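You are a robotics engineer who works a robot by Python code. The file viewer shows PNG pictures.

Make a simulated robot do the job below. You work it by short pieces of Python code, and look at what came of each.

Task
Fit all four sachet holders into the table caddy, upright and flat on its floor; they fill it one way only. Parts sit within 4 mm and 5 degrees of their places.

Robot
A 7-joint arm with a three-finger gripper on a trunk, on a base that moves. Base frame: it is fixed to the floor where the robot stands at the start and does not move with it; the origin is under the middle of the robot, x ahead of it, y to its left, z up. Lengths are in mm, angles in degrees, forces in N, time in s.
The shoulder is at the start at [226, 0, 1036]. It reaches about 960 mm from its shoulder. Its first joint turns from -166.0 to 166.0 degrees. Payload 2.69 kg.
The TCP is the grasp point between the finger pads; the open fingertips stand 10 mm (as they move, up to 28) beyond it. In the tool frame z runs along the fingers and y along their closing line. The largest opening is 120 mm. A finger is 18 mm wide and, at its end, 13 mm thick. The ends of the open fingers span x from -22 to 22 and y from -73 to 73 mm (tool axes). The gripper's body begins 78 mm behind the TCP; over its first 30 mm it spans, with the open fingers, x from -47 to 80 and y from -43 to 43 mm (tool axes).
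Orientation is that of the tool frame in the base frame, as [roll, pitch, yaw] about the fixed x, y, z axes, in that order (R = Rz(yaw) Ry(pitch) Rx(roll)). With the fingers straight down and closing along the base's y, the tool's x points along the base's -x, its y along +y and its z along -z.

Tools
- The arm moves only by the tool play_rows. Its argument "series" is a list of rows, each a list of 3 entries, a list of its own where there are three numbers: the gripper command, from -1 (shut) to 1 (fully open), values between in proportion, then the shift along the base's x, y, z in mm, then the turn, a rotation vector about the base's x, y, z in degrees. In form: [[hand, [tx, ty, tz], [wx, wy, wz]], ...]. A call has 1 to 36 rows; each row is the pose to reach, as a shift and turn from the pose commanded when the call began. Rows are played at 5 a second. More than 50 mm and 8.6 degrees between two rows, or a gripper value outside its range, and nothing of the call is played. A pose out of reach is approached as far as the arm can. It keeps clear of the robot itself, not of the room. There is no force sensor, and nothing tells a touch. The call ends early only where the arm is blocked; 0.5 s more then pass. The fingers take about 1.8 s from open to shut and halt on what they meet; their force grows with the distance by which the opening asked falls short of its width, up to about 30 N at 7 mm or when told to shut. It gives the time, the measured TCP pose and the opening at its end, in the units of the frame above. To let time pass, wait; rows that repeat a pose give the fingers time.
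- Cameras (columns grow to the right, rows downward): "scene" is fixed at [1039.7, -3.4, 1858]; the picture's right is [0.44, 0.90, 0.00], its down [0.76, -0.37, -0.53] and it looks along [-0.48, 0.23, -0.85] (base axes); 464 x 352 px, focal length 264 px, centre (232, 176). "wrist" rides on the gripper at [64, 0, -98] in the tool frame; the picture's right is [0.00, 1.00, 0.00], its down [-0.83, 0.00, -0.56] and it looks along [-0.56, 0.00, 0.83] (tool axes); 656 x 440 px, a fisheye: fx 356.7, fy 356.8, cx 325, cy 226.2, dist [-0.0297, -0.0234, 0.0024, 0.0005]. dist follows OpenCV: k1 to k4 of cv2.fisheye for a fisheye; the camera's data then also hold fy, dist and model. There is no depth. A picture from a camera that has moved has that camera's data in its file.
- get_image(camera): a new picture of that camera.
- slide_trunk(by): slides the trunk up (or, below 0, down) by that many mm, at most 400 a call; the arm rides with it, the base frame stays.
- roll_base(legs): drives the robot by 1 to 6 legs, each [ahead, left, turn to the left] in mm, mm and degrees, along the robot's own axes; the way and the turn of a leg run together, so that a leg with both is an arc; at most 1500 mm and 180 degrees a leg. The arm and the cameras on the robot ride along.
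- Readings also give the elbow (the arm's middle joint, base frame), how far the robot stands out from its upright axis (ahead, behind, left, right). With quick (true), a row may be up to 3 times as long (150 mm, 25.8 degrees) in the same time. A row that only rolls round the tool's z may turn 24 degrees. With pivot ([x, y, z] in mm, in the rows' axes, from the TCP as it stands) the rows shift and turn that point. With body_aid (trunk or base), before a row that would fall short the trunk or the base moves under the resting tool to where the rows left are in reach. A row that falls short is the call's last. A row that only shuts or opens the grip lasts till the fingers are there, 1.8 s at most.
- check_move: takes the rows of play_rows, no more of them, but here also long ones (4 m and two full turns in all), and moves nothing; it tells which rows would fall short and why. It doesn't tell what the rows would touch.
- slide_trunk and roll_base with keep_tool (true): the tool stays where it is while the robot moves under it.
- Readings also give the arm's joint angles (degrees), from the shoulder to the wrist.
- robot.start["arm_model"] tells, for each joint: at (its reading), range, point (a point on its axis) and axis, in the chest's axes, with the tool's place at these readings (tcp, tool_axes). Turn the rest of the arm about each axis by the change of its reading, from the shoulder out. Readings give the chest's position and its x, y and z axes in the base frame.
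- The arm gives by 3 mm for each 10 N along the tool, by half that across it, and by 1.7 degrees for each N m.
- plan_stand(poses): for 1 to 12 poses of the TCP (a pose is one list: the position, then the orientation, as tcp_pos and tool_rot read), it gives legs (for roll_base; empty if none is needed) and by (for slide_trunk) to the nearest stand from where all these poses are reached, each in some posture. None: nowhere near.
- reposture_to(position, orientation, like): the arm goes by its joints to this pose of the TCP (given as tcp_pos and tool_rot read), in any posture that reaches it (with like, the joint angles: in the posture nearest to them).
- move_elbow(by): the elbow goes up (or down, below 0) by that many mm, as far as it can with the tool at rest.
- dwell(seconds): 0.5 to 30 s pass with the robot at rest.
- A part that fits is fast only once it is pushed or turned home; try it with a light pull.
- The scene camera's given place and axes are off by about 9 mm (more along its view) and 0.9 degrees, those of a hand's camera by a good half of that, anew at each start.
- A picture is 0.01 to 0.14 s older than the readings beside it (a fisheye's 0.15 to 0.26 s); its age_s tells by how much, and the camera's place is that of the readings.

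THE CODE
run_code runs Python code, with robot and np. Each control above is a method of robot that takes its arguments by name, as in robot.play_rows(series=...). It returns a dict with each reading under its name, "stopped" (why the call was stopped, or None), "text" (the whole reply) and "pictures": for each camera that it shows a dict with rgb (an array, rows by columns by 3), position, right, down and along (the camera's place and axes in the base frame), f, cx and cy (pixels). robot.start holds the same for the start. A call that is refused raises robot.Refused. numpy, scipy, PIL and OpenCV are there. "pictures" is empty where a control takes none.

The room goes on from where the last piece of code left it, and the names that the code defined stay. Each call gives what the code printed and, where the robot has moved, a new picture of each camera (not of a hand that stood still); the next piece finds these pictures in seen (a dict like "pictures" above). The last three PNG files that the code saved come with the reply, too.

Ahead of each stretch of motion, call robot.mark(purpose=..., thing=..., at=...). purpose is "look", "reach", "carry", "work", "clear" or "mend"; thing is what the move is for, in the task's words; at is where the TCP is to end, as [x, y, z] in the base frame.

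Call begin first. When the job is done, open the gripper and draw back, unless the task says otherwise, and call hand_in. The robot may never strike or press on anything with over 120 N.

Request:
begin()

```text
The code runs in /workdir/runs/start0.
time_s: 0.0
tcp_pos: [509.9, -140.0, 1090.3]
tool_rot: [180.0, -0.1, 180.0]
finger_gap: 120.1
joint angles: [90.9, 108.1, -50.9, 118.6, -52.7, 112.2, -138.2]
elbow: [246.6, -334.8, 1166.8]
trunk travel left (down, up): [-613.0, 0.0]
robot x, y, heading: [1.2, -0.3, -0.3]
stands out: [561.0, 306.0, 306.0, 411.0]
chest position: [125.4, -0.9, 1036.4]
chest axes: [[1.0, 0.0, 0.0], [0.0, 1.0, 0.0], [0.0, 0.0, 1.0]]
at 0 s; pictures: scene, wrist
```

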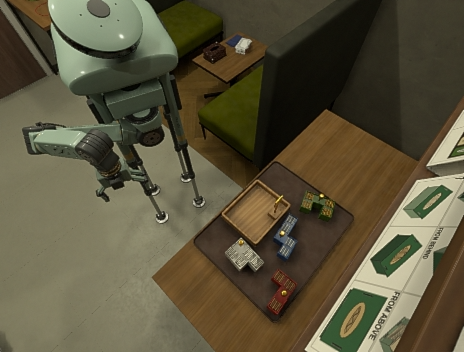

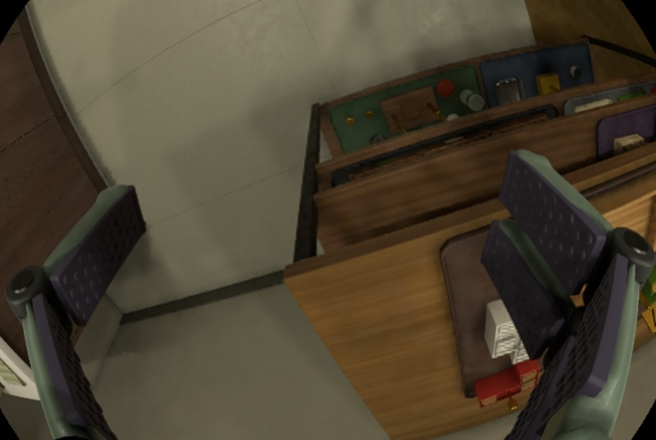

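```python
from PIL import Image
import cv2
print(robot.start.keys())
for k,v in robot.start.items():
    if k not in('pictures',): print(k, v)
P=robot.start['pictures']
for c in P:
    print(c,{k:v for k,v in P[c].items() if k!='rgb'})
im=Image.fromarray(P['scene']['rgb'])
im.crop((180,150,370,335)).resize((1140,1110),Image.BICUBIC).save('s0.png')
im.resize((1392,1056),Image.BICUBIC).save('s1.png')
```

```text
dict_keys(['stopped', 'text', 'time_s', 'tcp_pos', 'tool_rot', 'finger_gap', 'joint angles', 'elbow', 'trunk travel left (down, up)', 'robot x, y, heading', 'stands out', 'chest position', 'chest axes', 'pictures', 'arm_model'])
stopped None
text time_s: 0.0
tcp_pos: [509.9, -140.0, 1090.3]
tool_rot: [180.0, -0.1, 180.0]
finger_gap: 120.1
joint angles: [90.9, 108.1, -50.9, 118.6, -52.7, 112.2, -138.2]
elbow: [246.6, -334.8, 1166.8]
trunk travel left (down, up): [-613.0, 0.0]
robot x, y, heading: [1.2, -0.3, -0.3]
stands out: [561.0, 306.0, 306.0, 411.0]
chest position: [125.4, -0.9, 1036.4]
chest axes: [[1.0, 0.0, 0.0], [0.0, 1.0, 0.0], [0.0, 0.0, 1.0]]
time_s 0.0
tcp_pos [509.9, -140.0, 1090.3]
tool_rot [180.0, -0.1, 180.0]
finger_gap 120.1
joint angles [90.9, 108.1, -50.9, 118.6, -52.7, 112.2, -138.2]
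elbow [246.6, -334.8, 1166.8]
trunk travel left (down, up) [-613.0, 0.0]
robot x, y, heading [1.2, -0.3, -0.3]
stands out [561.0, 306.0, 306.0, 411.0]
chest position [125.4, -0.9, 1036.4]
chest axes [[1.0, 0.0, 0.0], [0.0, 1.0, 0.0], [0.0, 0.0, 1.0]]
arm_model {'at': [90.91, 108.13, -50.85, 118.61, -52.75, 112.19, -138.19], 'range': [[-164.0, 164.0], [-66.0, 124.0], [-147.0, 147.0], [2.0, 147.0], [-164.0, 164.0], [-115.0, 115.0], [-172.0, 172.0]], 'point': [[100.0, 0.0, 100.0], [100.0, 0.0, 0.0], [98.4, -102.6, 33.6], [122.0, -335.6, 133.2], [214.3, -290.9, 196.5], [383.4, -139.9, 288.9], [383.4, -139.9, 218.9]], 'axis': [[0.0, 0.0, -1.0], [-0.9999, 0.0159, 0.0], [-0.0151, -0.9502, 0.3111], [-0.6274, 0.2513, 0.737], [0.6907, 0.6167, 0.3777], [-0.666, 0.746, 0.0], [0.0001, 0.0, -1.0]], 'slides': [False, False, False, False, False, False, False], 'tcp': [383.4, -139.9, 53.5], 'tool_axes': [[-1.0, 0.0009, -0.0001], [0.0009, 1.0, 0.0], [0.0001, 0.0, -1.0]]}
scene {'position': array([1039.7,   -3.4, 1858. ]), 'right': array([0.4364, 0.8998, 0.    ]), 'down': array([ 0.7615, -0.3693, -0.5327]), 'along': array([-0.4793,  0.2325, -0.8463]), 'f': 263.8, 'cx': 232.0, 'cy': 176.0, 'age_s': 0.113}
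wrist {'position': array([ 446.2, -138.9, 1188.1]), 'right': array([-0.0044,  1.    , -0.0014]), 'down': array([0.831 , 0.0044, 0.5563]), 'along': array([ 0.5563,  0.0014, -0.831 ]), 'f': 356.7, 'cx': 325.0, 'cy': 226.2, 'fy': 356.8, 'dist': array([-0.0297, -0.0234,  0.0024,  0.0005]), 'model': 'fisheye', 'age_s': 0.248}
at 0 s; pictures: s0.png, s1.png
```

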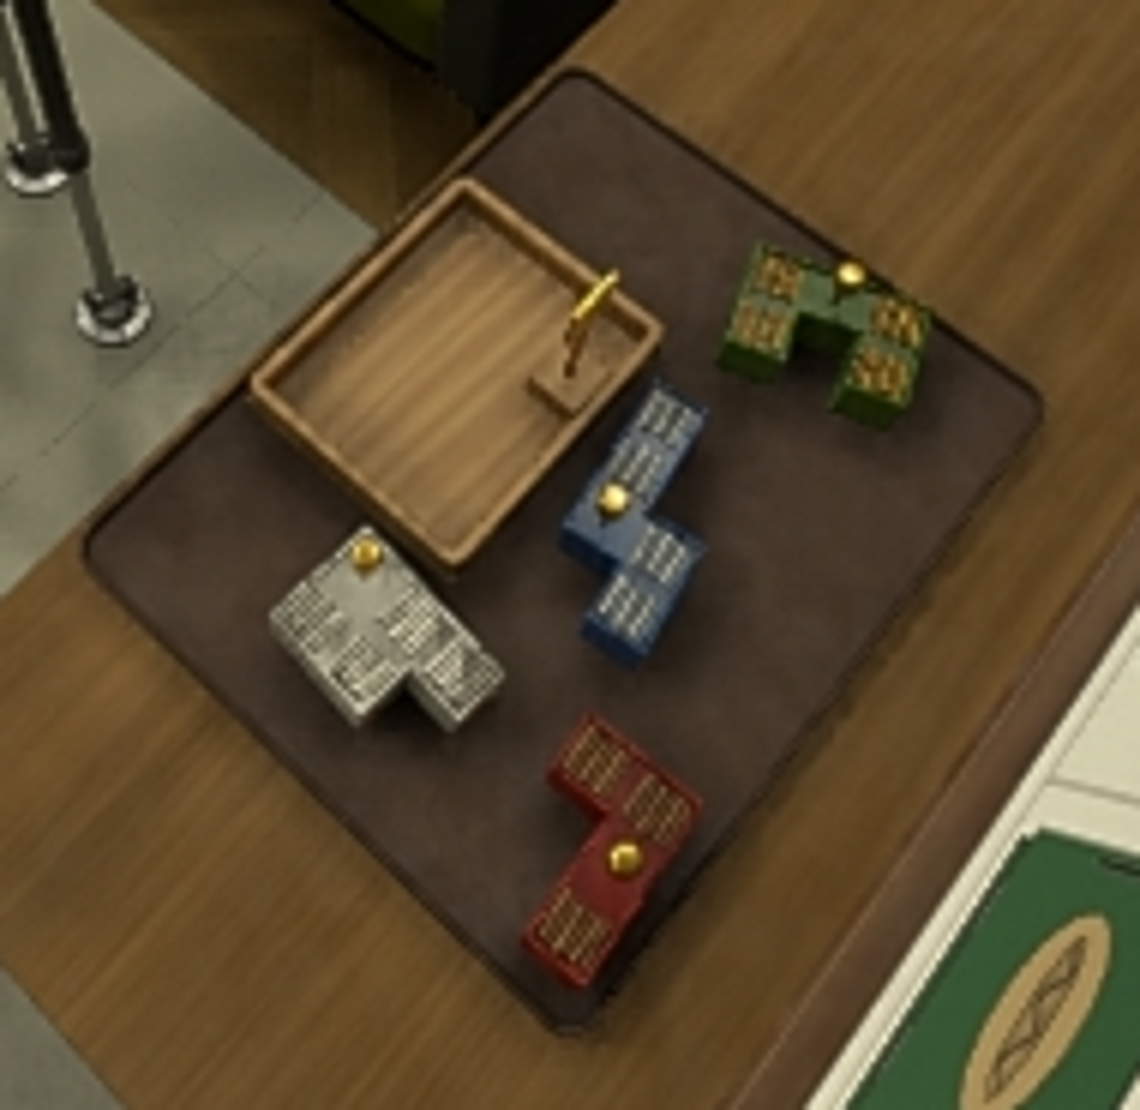

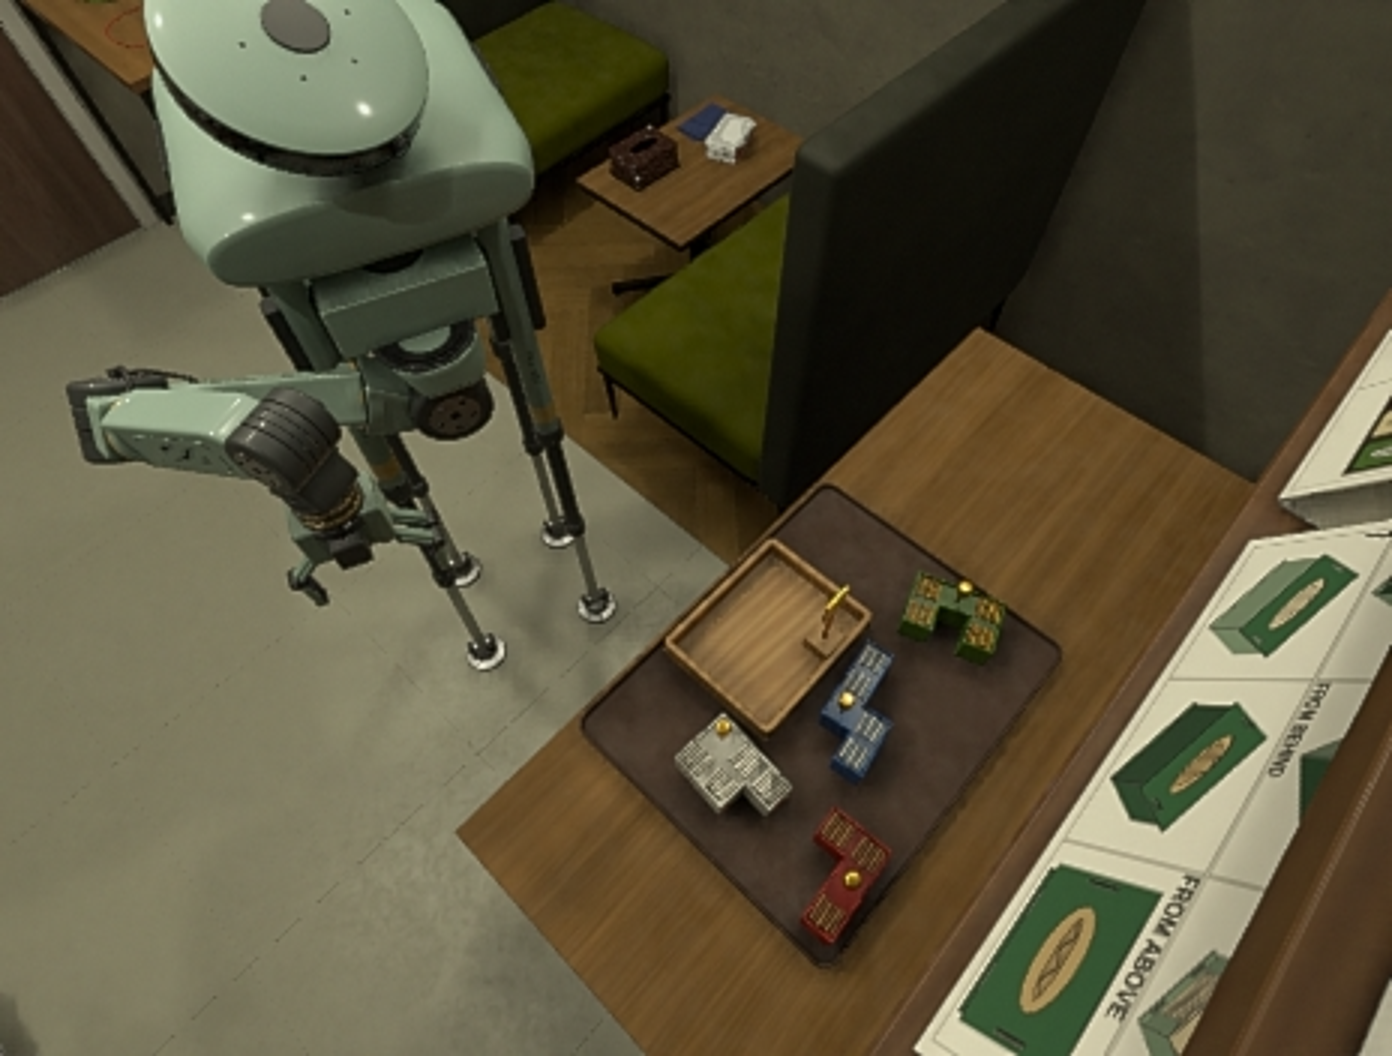

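```python
def ray(p,u,v):
    if p.get('model')=='fisheye':
        K=np.array([[p['f'],0,p['cx']],[0,p['fy'],p['cy']],[0,0,1.]])
        xd=(u-p['cx'])/p['f']; yd=(v-p['cy'])/p['fy']
        td=np.hypot(xd,yd); th=td; k=p['dist']
        for _ in range(20):
            f=th*(1+k[0]*th**2+k[1]*th**4+k[2]*th**6+k[3]*th**8)-td
            df=1+3*k[0]*th**2+5*k[1]*th**4+7*k[2]*th**6+9*k[3]*th**8
            th-=f/df
        s=np.sin(th)/max(td,1e-9)
        d=p['right']*xd*s+p['down']*yd*s+p['along']*np.cos(th)
    else:
        d=p['right']*(u-p['cx'])/p['f']+p['down']*(v-p['cy'])/p['f']+p['along']
    return np.array(p['position'],float),d/np.linalg.norm(d)
def proj(p,X):
    X=np.atleast_2d(np.array(X,float))-p['position']
    x=X@p['right'];y=X@p['down'];z=X@p['along']
    if p.get('model')=='fisheye':
        r=np.hypot(x,y); th=np.arctan2(r,z); k=p['dist']
        td=th*(1+k[0]*th**2+k[1]*th**4+k[2]*th**6+k[3]*th**8)
        s=td/np.maximum(r,1e-9)
        return np.stack([p['cx']+p['f']*x*s,p['cy']+p['fy']*y*s],1)
    return np.stack([p['cx']+p['f']*x/z,p['cy']+p['f']*y/z],1)
def onz(p,u,v,z):
    o,d=ray(p,u,v); return o+d*(z-o[2])/d[2]
def tri(rs):
    A=np.zeros((3,3));b=np.zeros(3)
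    for o,d in rs:
        M=np.eye(3)-np.outer(d,d);A+=M;b+=M@o
    X=np.linalg.solve(A,b)
    return X,[np.linalg.norm(np.cross(X-o,d)) for o,d in rs]
S0=P['scene'];W0=P['wrist']
print(tri([ray(S0,152.3,277),ray(W0,285,268)]))
print(tri([ray(S0,284,293),ray(W0,513,405)]))
Image.fromarray(W0['rgb']).crop((400,180,656,440)).resize((1024,1040),Image.BICUBIC).save('w0.png')
```

```text
(array([ 733.33687979, -182.2192611 ,  851.71984548]), [np.float64(5.563995022526291), np.float64(5.563995022526426)])
(array([993.48339427, 202.77913097, 945.7569795 ]), [np.float64(1.2862134878059086), np.float64(1.2862134878058373)])
at 0 s; pictures: w0.png
```

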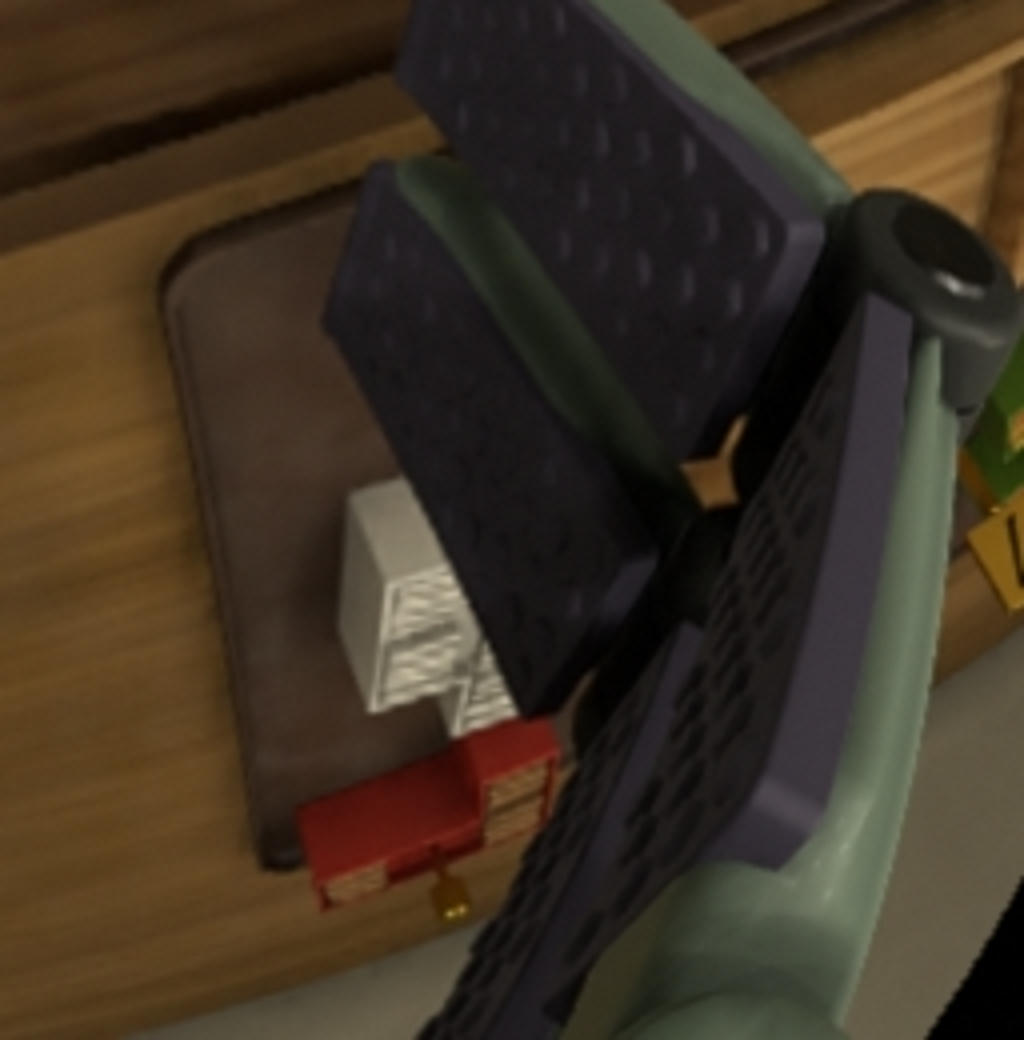

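```python
def rect(p,z,x0,x1,y0,y1,s=2.0,grid=50):
    # picture: up=+x, left=+y
    xs=np.arange(x1,x0,-1/s); ys=np.arange(y1,y0,-1/s)
    X,Y=np.meshgrid(xs,ys,indexing='ij')
    uv=proj(p,np.stack([X.ravel(),Y.ravel(),np.full(X.size,z)],1)).astype(np.float32)
    out=cv2.remap(p['rgb'],uv[:,0].reshape(X.shape),uv[:,1].reshape(X.shape),cv2.INTER_CUBIC)
    out=np.ascontiguousarray(out)
    if grid:
        for x in np.arange(np.ceil(x0/grid)*grid,x1,grid):
            r=int(round((x1-x)*s)); cv2.line(out,(0,r),(12,r),(0,255,255),1); cv2.putText(out,str(int(x)),(14,r+4),0,0.4,(0,255,255),1)
            for y in np.arange(np.ceil(y0/grid)*grid,y1,grid):
                c=int(round((y1-y)*s)); cv2.drawMarker(out,(c,r),(0,255,255),cv2.MARKER_CROSS,5,1)
        for y in np.arange(np.ceil(y0/grid)*grid,y1,grid):
            c=int(round((y1-y)*s)); cv2.putText(out,str(int(y)),(c-12,12),0,0.4,(0,255,255),1)
    return out
Image.fromarray(rect(S0,905,600,1150,50,700,s=1.8)).save('r0.png')
Image.fromarray(rect(S0,852,500,1300,-250,950,s=1.0,grid=100)).save('r1.png')
```

```text
at 0 s; pictures: r0.png, r1.png
```

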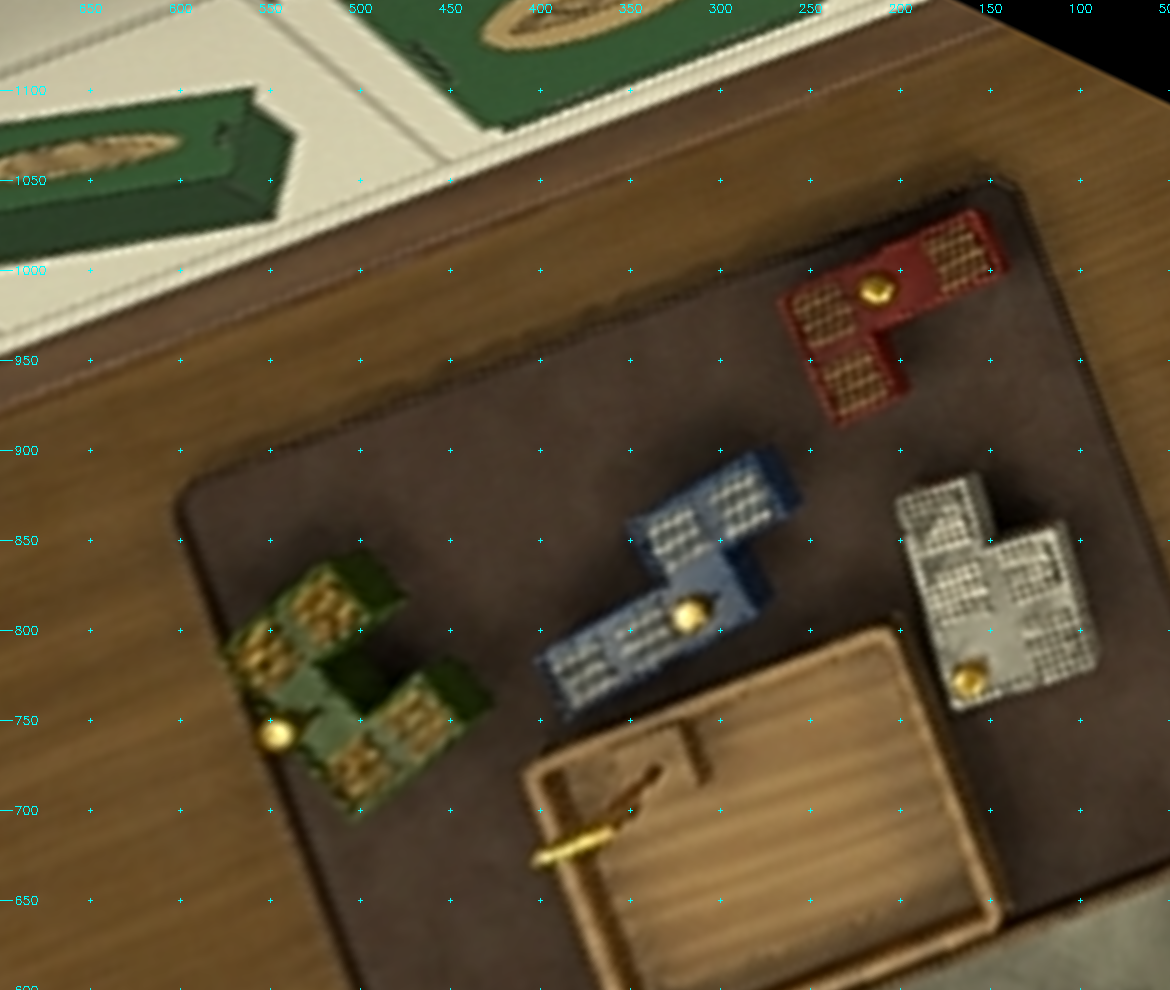

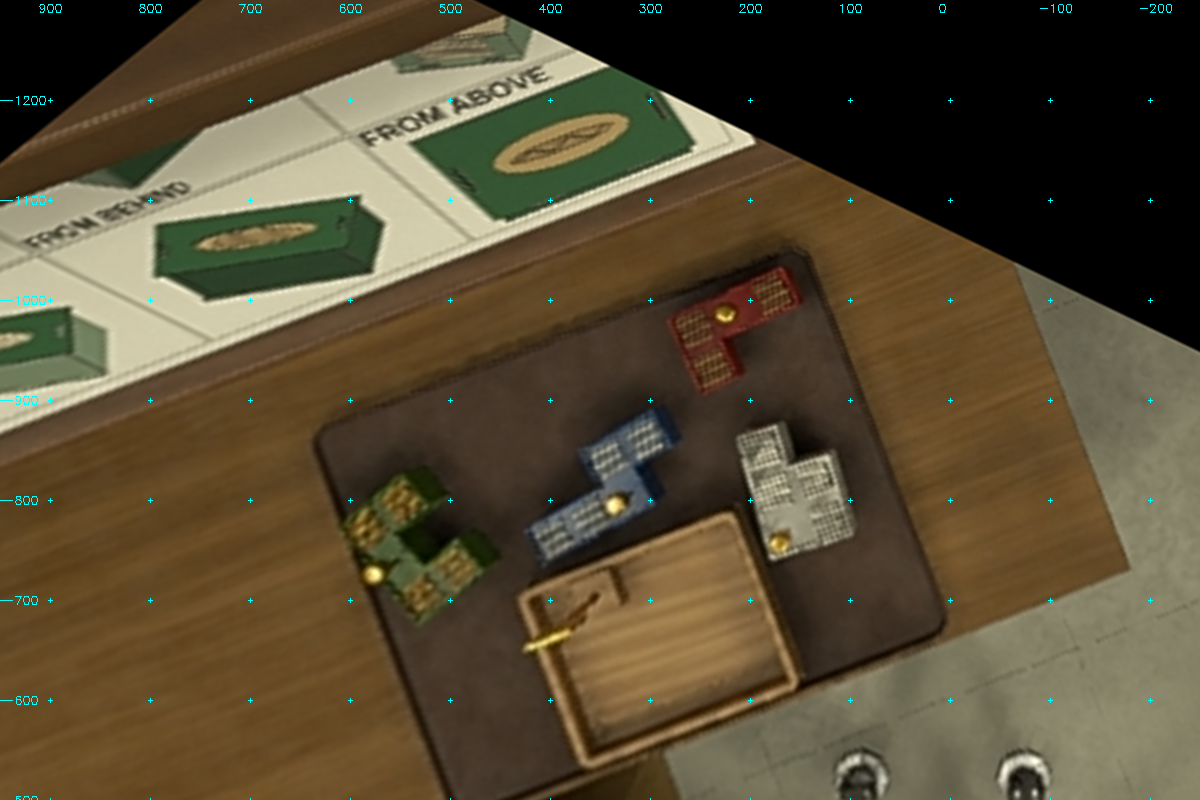

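```python
shapes={'red':[(0,1),(0,0),(0,2),(1,0)],'blue':[(1,2),(1,0),(1,1),(0,2),(0,3)],'green':[(1,1),(0,0),(1,0),(1,2),(0,2)],'white':[(2,0),(0,0),(1,0),(1,1),(2,1)]}
def rots(c):
    c=[(r-c[0][0],q-c[0][1]) for r,q in c]; out=[]
    for k in range(4):
        out.append((k,c)); c=[(-q,r) for r,q in c]   # ccw seen from above
    return out
def solve(block):
    res=[]
    def rec(names,occ,pl):
        if not names: res.append(pl);return
        n=names[0]
        for k,c in rots(shapes[n]):
            for r in range(4):
                for q in range(5):
                    cc=[(r+a,q+b) for a,b in c]
                    if all(0<=a<4 and 0<=b<5 and (a,b) not in occ for a,b in cc):
                        rec(names[1:],occ|set(cc),pl+[(n,k,cc)])
    rec(list(shapes),{block},[]); return res
for b in [(0,1),(0,0),(0,2),(1,1)]:
    rs=solve(b); print(b,len(rs))
    for pl in rs:
        g=[['#']*5 for _ in range(4)]
        for n,k,cc in pl:
            for i,(a,q) in enumerate(cc): g[a][q]=n[0].upper() if i==0 else n[0]
        print('\n'.join(' '.join(r) for r in g),[(n,k) for n,k,_ in pl])
for nm,uv in dict(f1=(161.7,217),f2=(198.7,202),f3=(153.5,190),f4=(185.5,178),benchleg=(205,138),panelbot=(255,165)).items(): print(nm,onz(S0,*uv,0).round())
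print('bench corner',onz(S0,199,113,450).round(), onz(S0,253,150,450).round())
for z in (1100,1200,1300): print('panel top',z,onz(S0,266,50,z).round(),onz(S0,277,57,z).round())
for uv in [(440,440),(470,430),(500,420),(640,350),(285,268),(400,231),(500,205)]: print(uv,onz(W0,*uv,850).round())
print(onz(S0,326,109,850).round(),onz(S0,418,161,850).round())
```

```text
(0, 1) 1
w # r R r
w w r g g
W w b b G
b b B g g [('red', 0), ('blue', 0), ('green', 1), ('white', 0)]
(0, 0) 1
# b g G g
r b g w g
R B b w w
r r b W w [('red', 1), ('blue', 3), ('green', 2), ('white', 0)]
(0, 2) 0
(1, 1) 0
f1 [  85. -133.    0.]
f2 [ 90. 167.   0.]
f3 [-169. -120.    0.]
f4 [-163.  152.   -0.]
benchleg [-490.  464.    0.]
panelbot [-27. 732.   0.]
bench corner [-362.  404.  450.] [118. 601. 450.]
panel top 1100 [  32.  669. 1100.] [ 104.  688. 1100.]
panel top 1200 [ 165.  580. 1200.] [ 227.  597. 1200.]
panel top 1300 [ 298.  491. 1300.] [ 351.  505. 1300.]
(440, 440) [1374.  179.  850.]
(470, 430) [1330.  255.  850.]
(500, 420) [1298.  336.  850.]
(640, 350) [1114.  809.  850.]
(285, 268) [ 736. -188.  850.]
(400, 231) [679. -51. 850.]
(500, 205) [641.  72. 850.]
[306. 914. 850.] [ 774. 1093.  850.]
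at 0 s; pictures: none, as the robot has not moved
```

```python
from scipy.spatial.transform import Rotation as Ro
from scipy.optimize import least_squares
AM=robot.start['arm_model']
def fk(q,upto=False):
    R=np.eye(3);t=np.zeros(3);pts=[]
    for i in range(7):
        p=np.array(AM['point'][i]);a=np.array(AM['axis'][i]);a=a/np.linalg.norm(a)
        pts.append(R@p+t)
        Ri=Ro.from_rotvec(a*np.radians(q[i]-AM['at'][i])).as_matrix()
        t=t+R@(p-Ri@p);R=R@Ri
    return R@np.array(AM['tcp'])+t,R@np.array(AM['tool_axes']).T,pts
def Rdown(yaw): return Ro.from_euler('xyz',[180,0,yaw],degrees=True).as_matrix()
def ik(pos,R,base,q0):
    bx,by,h=base;Rb=Ro.from_euler('z',h,degrees=True).as_matrix()
    c=np.array([bx,by,0])+Rb@np.array([125,0,1036.4])
    p=Rb.T@(np.array(pos)-c);Rt=Rb.T@R
    lo,hi=np.array(AM['range']).T
    def f(q):
        a,b,_=fk(q);return np.r_[a-p,300*Ro.from_matrix(b@Rt.T).as_rotvec(),0.01*(q-q0)]
    s=least_squares(f,np.clip(q0,lo+.1,hi-.1),bounds=(lo,hi));return s.x,np.linalg.norm(s.fun[:6])
T=[('red',[993,203,940],200),('redup',[993,203,1010],200),('redT',[760,260,1010],200),('redT',[760,260,940],200),('white',[790,150,940],195),('whiteT',[640,345,1010],200),('whiteT',[640,345,940],200),('blue',[820,310,940],205),('blueT',[632,255,1010],200),('blueT',[632,255,940],200),('green',[765,525,940],40),('greenT',[697,195,940],200)]
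for base in [(128,113,20)]:
    q=np.array(AM['at'])
    for n,p,y in T:
        q1,e=ik(p,Rdown(y),base,q);print(n,q1.round(),round(e,1))
print(robot.plan_stand(poses=[list(p)+[180,0,y if y<180 else y-360] for n,p,y in T]))
```

```text
red [  47.  100.  -83.   56.  -85.  101. -170.] 0.0
redup [  44.  103.  -75.   50.  -90.  109. -172.] 4.1
redT [  69.  107.  -70.  109.  -67.  103. -134.] 0.0
redT [  69.  101.  -75.  115.  -74.   99. -132.] 0.0
white [  81.   98.  -75.  109.  -77.  101. -144.] 0.0
whiteT [  65.  116.  -66.  125.  -56.   93. -113.] 0.0
whiteT [  62.  107.  -73.  130.  -66.   91. -109.] 0.0
blue [  57.  100.  -78.  101.  -78.  100. -140.] 0.0
blueT [  81.  110.  -60.  131.  -55.   98. -122.] 0.0
blueT [  80.  103.  -68.  137.  -65.   95. -119.] 0.0
green [ 28. 118. -97.  90. -62.  84.  38.] 0.0
greenT [  84.   99.  -71.  127.  -71.  100. -134.] 0.0
{'stopped': None, 'text': 'legs: [[225.0, 75.0, 0.0]]\nby: 0.0', 'legs': [[225.0, 75.0, 0.0]], 'by': 0.0, 'pictures': {}}
at 0 s; pictures: scene, wrist
```

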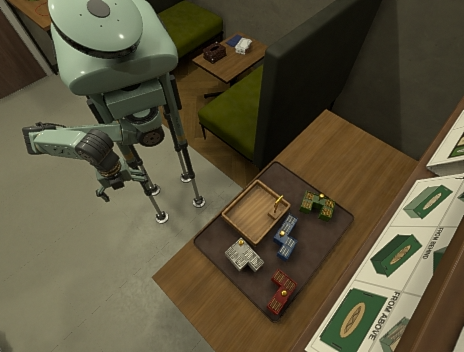

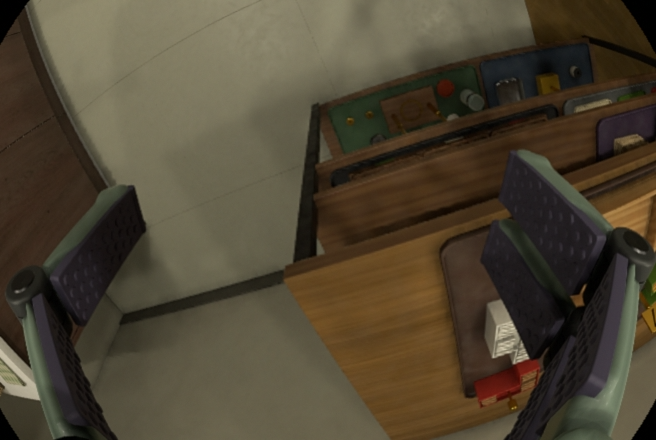

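```python
LOG={'start':dict(r={k:v for k,v in robot.start.items() if k!='pictures'},w=W0,s=S0)}
def snap(name):
    w=robot.get_image(camera='wrist'); s=robot.get_image(camera='scene')
    LOG[name]=dict(r=last,w=w['pictures']['wrist'],s=s['pictures']['scene'],wr={k:v for k,v in w.items() if k!='pictures'})
    return LOG[name]
robot.mark(purpose='reach',thing='sachet holders',at=[662,160,1090])
last=robot.roll_base(legs=[[153,90,21]])
print(last['text'])
L=snap('a');print(L['wr'])
Image.fromarray(L['w']['rgb']).resize((1312,880),Image.BICUBIC).save('w.png')
```

```text
time_s: 1.9
tcp_pos: [657.7, 168.7, 1089.3]
tool_rot: [179.9, 0.0, -159.0]
finger_gap: 120.1
joint angles: [90.9, 108.1, -50.8, 118.6, -52.7, 112.2, -138.2]
elbow: [486.2, -111.3, 1170.0]
trunk travel left (down, up): [-613.0, 0.0]
robot x, y, heading: [132.4, 111.6, 21.0]
stands out: [561.0, 306.0, 306.0, 411.0]
chest position: [250.0, 160.8, 1036.9]
chest axes: [[0.9331, 0.3597, -0.0001], [-0.3597, 0.9331, -0.0002], [0.0001, 0.0002, 1.0]]
{'stopped': None, 'text': 'taken', 'taken': ''}
at 2 s; pictures: scene, wrist, w.png
```

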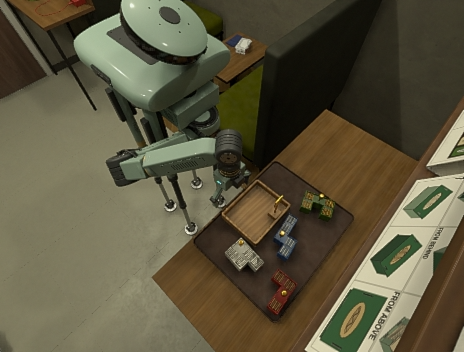

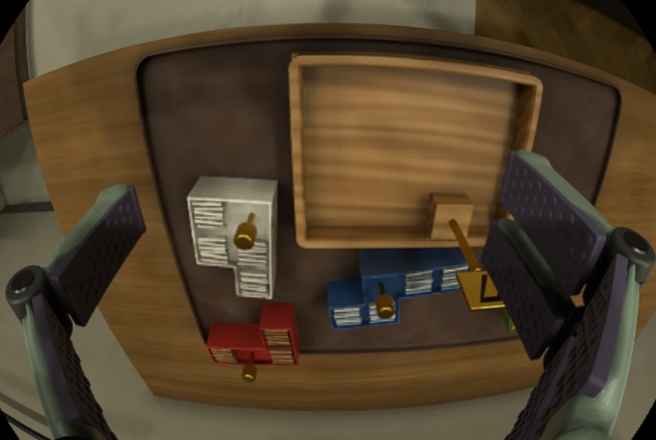

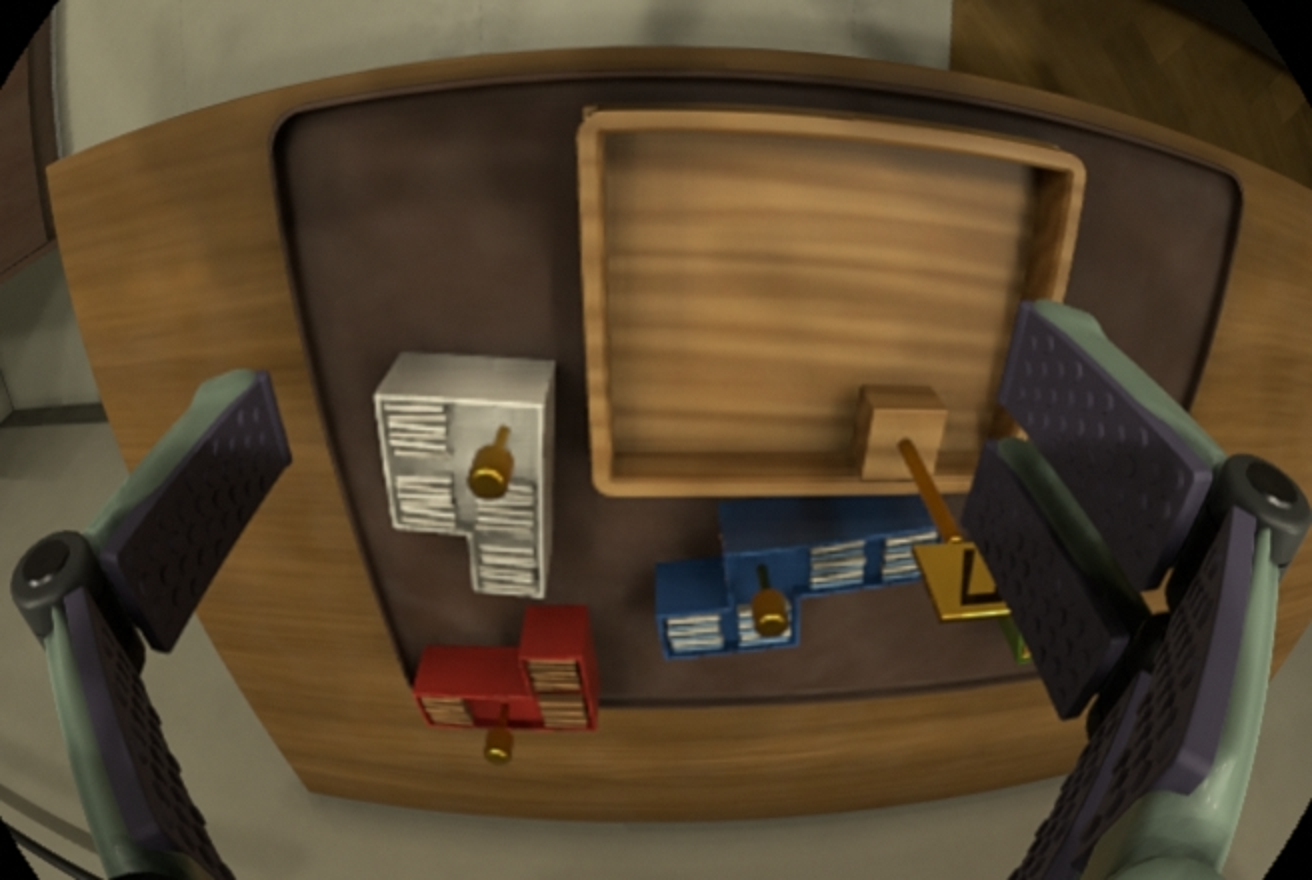

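```python
def crop(p,x0,y0,x1,y1,s,name,pts=None,lines=None,gam=1.0,step=10):
    a=p['rgb']
    if gam!=1: a=(255*(a/255.)**gam).astype(np.uint8)
    M=np.array([[s,0,-x0*s],[0,s,-y0*s]],float)   # pixel centre u -> (u-x0)*s
    o=cv2.warpAffine(a,M,(int((x1-x0)*s),int((y1-y0)*s)),flags=cv2.INTER_CUBIC)
    for u in range(int(np.ceil(x0/step)*step),x1,step):
        c=int((u-x0)*s);cv2.line(o,(c,0),(c,6),(0,255,255),1);cv2.putText(o,str(u),(c-12,18),0,0.35,(0,255,255),1)
    for v in range(int(np.ceil(y0/step)*step),y1,step):
        c=int((v-y0)*s);cv2.line(o,(0,c),(6,c),(0,255,255),1);cv2.putText(o,str(v),(8,c+4),0,0.35,(0,255,255),1)
    if lines is not None:
        for l in lines:
            q=((np.array(l)-[x0,y0])*s*16).round().astype(np.int32)
            cv2.polylines(o,[q],False,(255,0,255),1,cv2.LINE_AA,4)
    if pts is not None:
        for u,v in pts: cv2.circle(o,(int(round((u-x0)*s*16)),int(round((v-y0)*s*16))),24,(0,255,0),-1,cv2.LINE_AA,4)
    Image.fromarray(o).save(name)
Wa=LOG['a']['w'];Sa=LOG['a']['s']
print({k:v for k,v in Wa.items() if k!='rgb'})
crop(Wa,175,165,325,390,5,'c1.png',gam=.8)
crop(Wa,315,180,535,345,5,'c2.png',gam=.8)
crop(Wa,275,40,555,260,4,'c3.png',gam=.8)
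```

```text
{'position': array([ 597.2,  146.8, 1188.3]), 'right': array([-0.3644,  0.9312, -0.0014]), 'down': array([0.7735, 0.3035, 0.5563]), 'along': array([ 0.5185,  0.2017, -0.831 ]), 'f': 356.7, 'cx': 325.0, 'cy': 226.2, 'fy': 356.8, 'dist': array([-0.0297, -0.0234,  0.0024,  0.0005]), 'model': 'fisheye', 'age_s': 0.238}
at 2 s; pictures: c1.png, c2.png, c3.png
```

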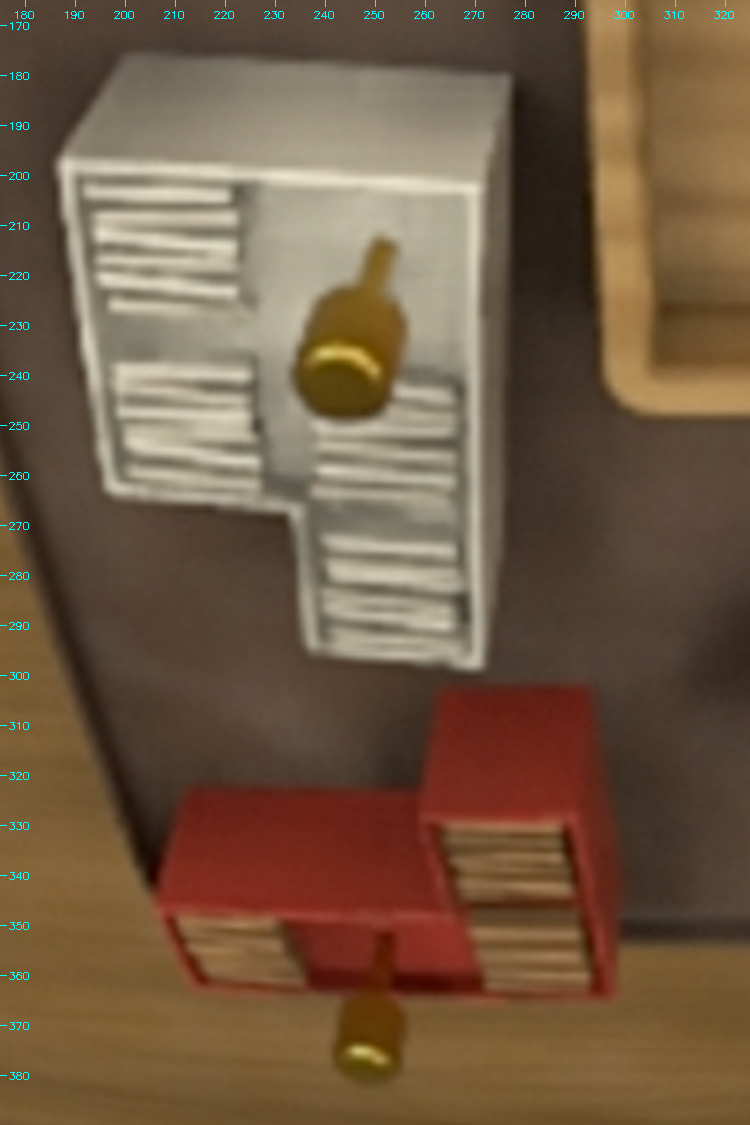

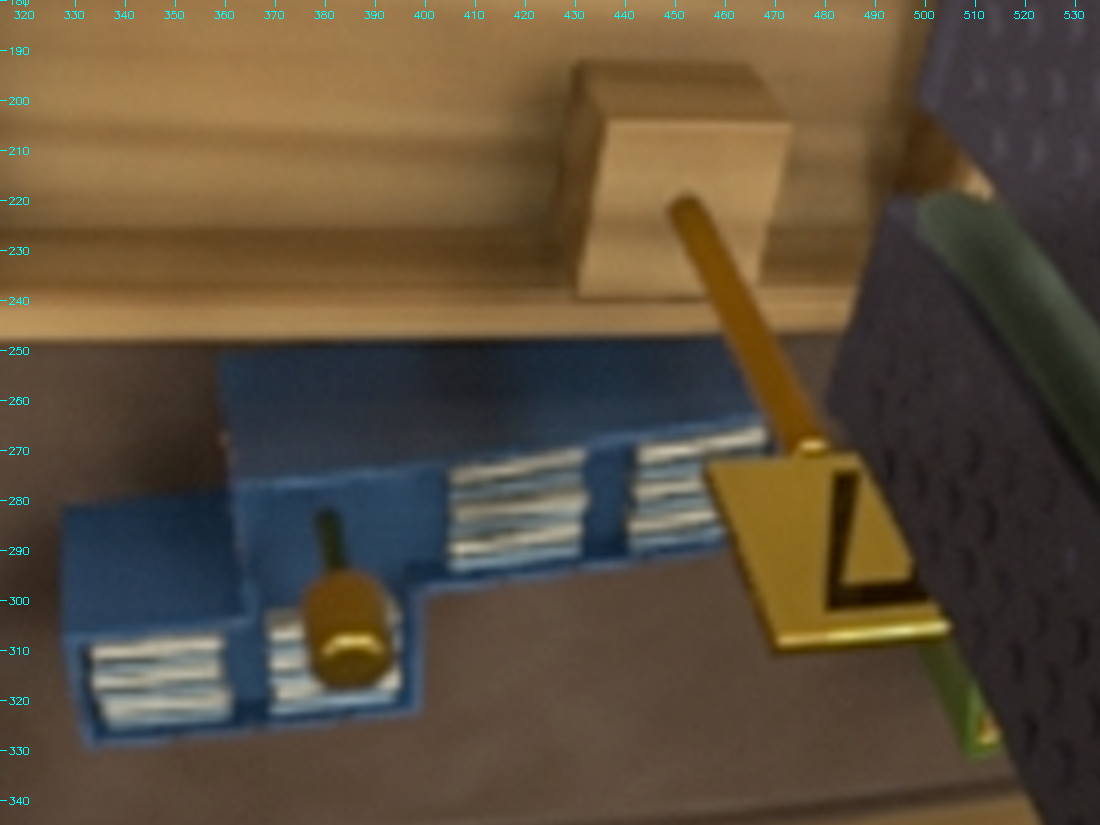

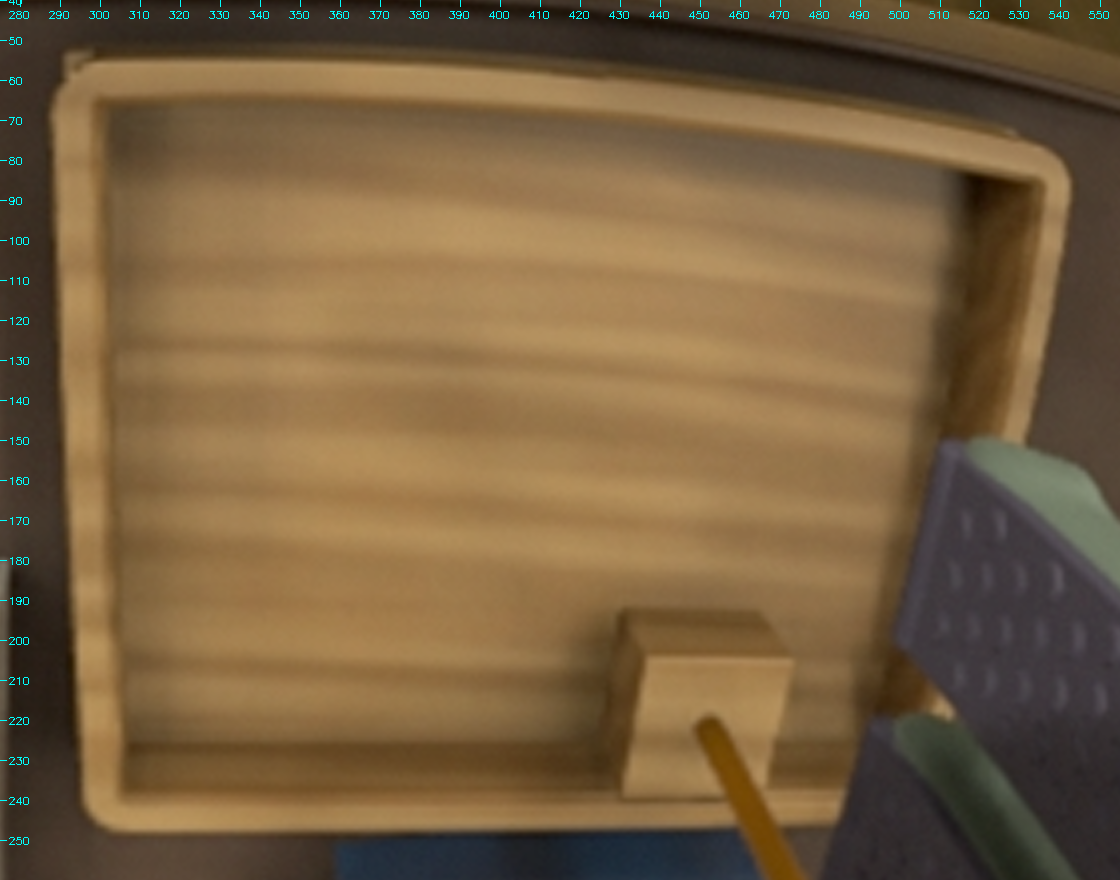

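```python
crop(S0,215,172,300,252,12,'c1.png',gam=.8,step=5)
crop(S0,218,230,305,320,11,'c2.png',gam=.8,step=5)
crop(S0,268,182,342,266,12,'c3.png',gam=.7,step=5)
```

```text
at 2 s; pictures: c1.png, c2.png, c3.png
```

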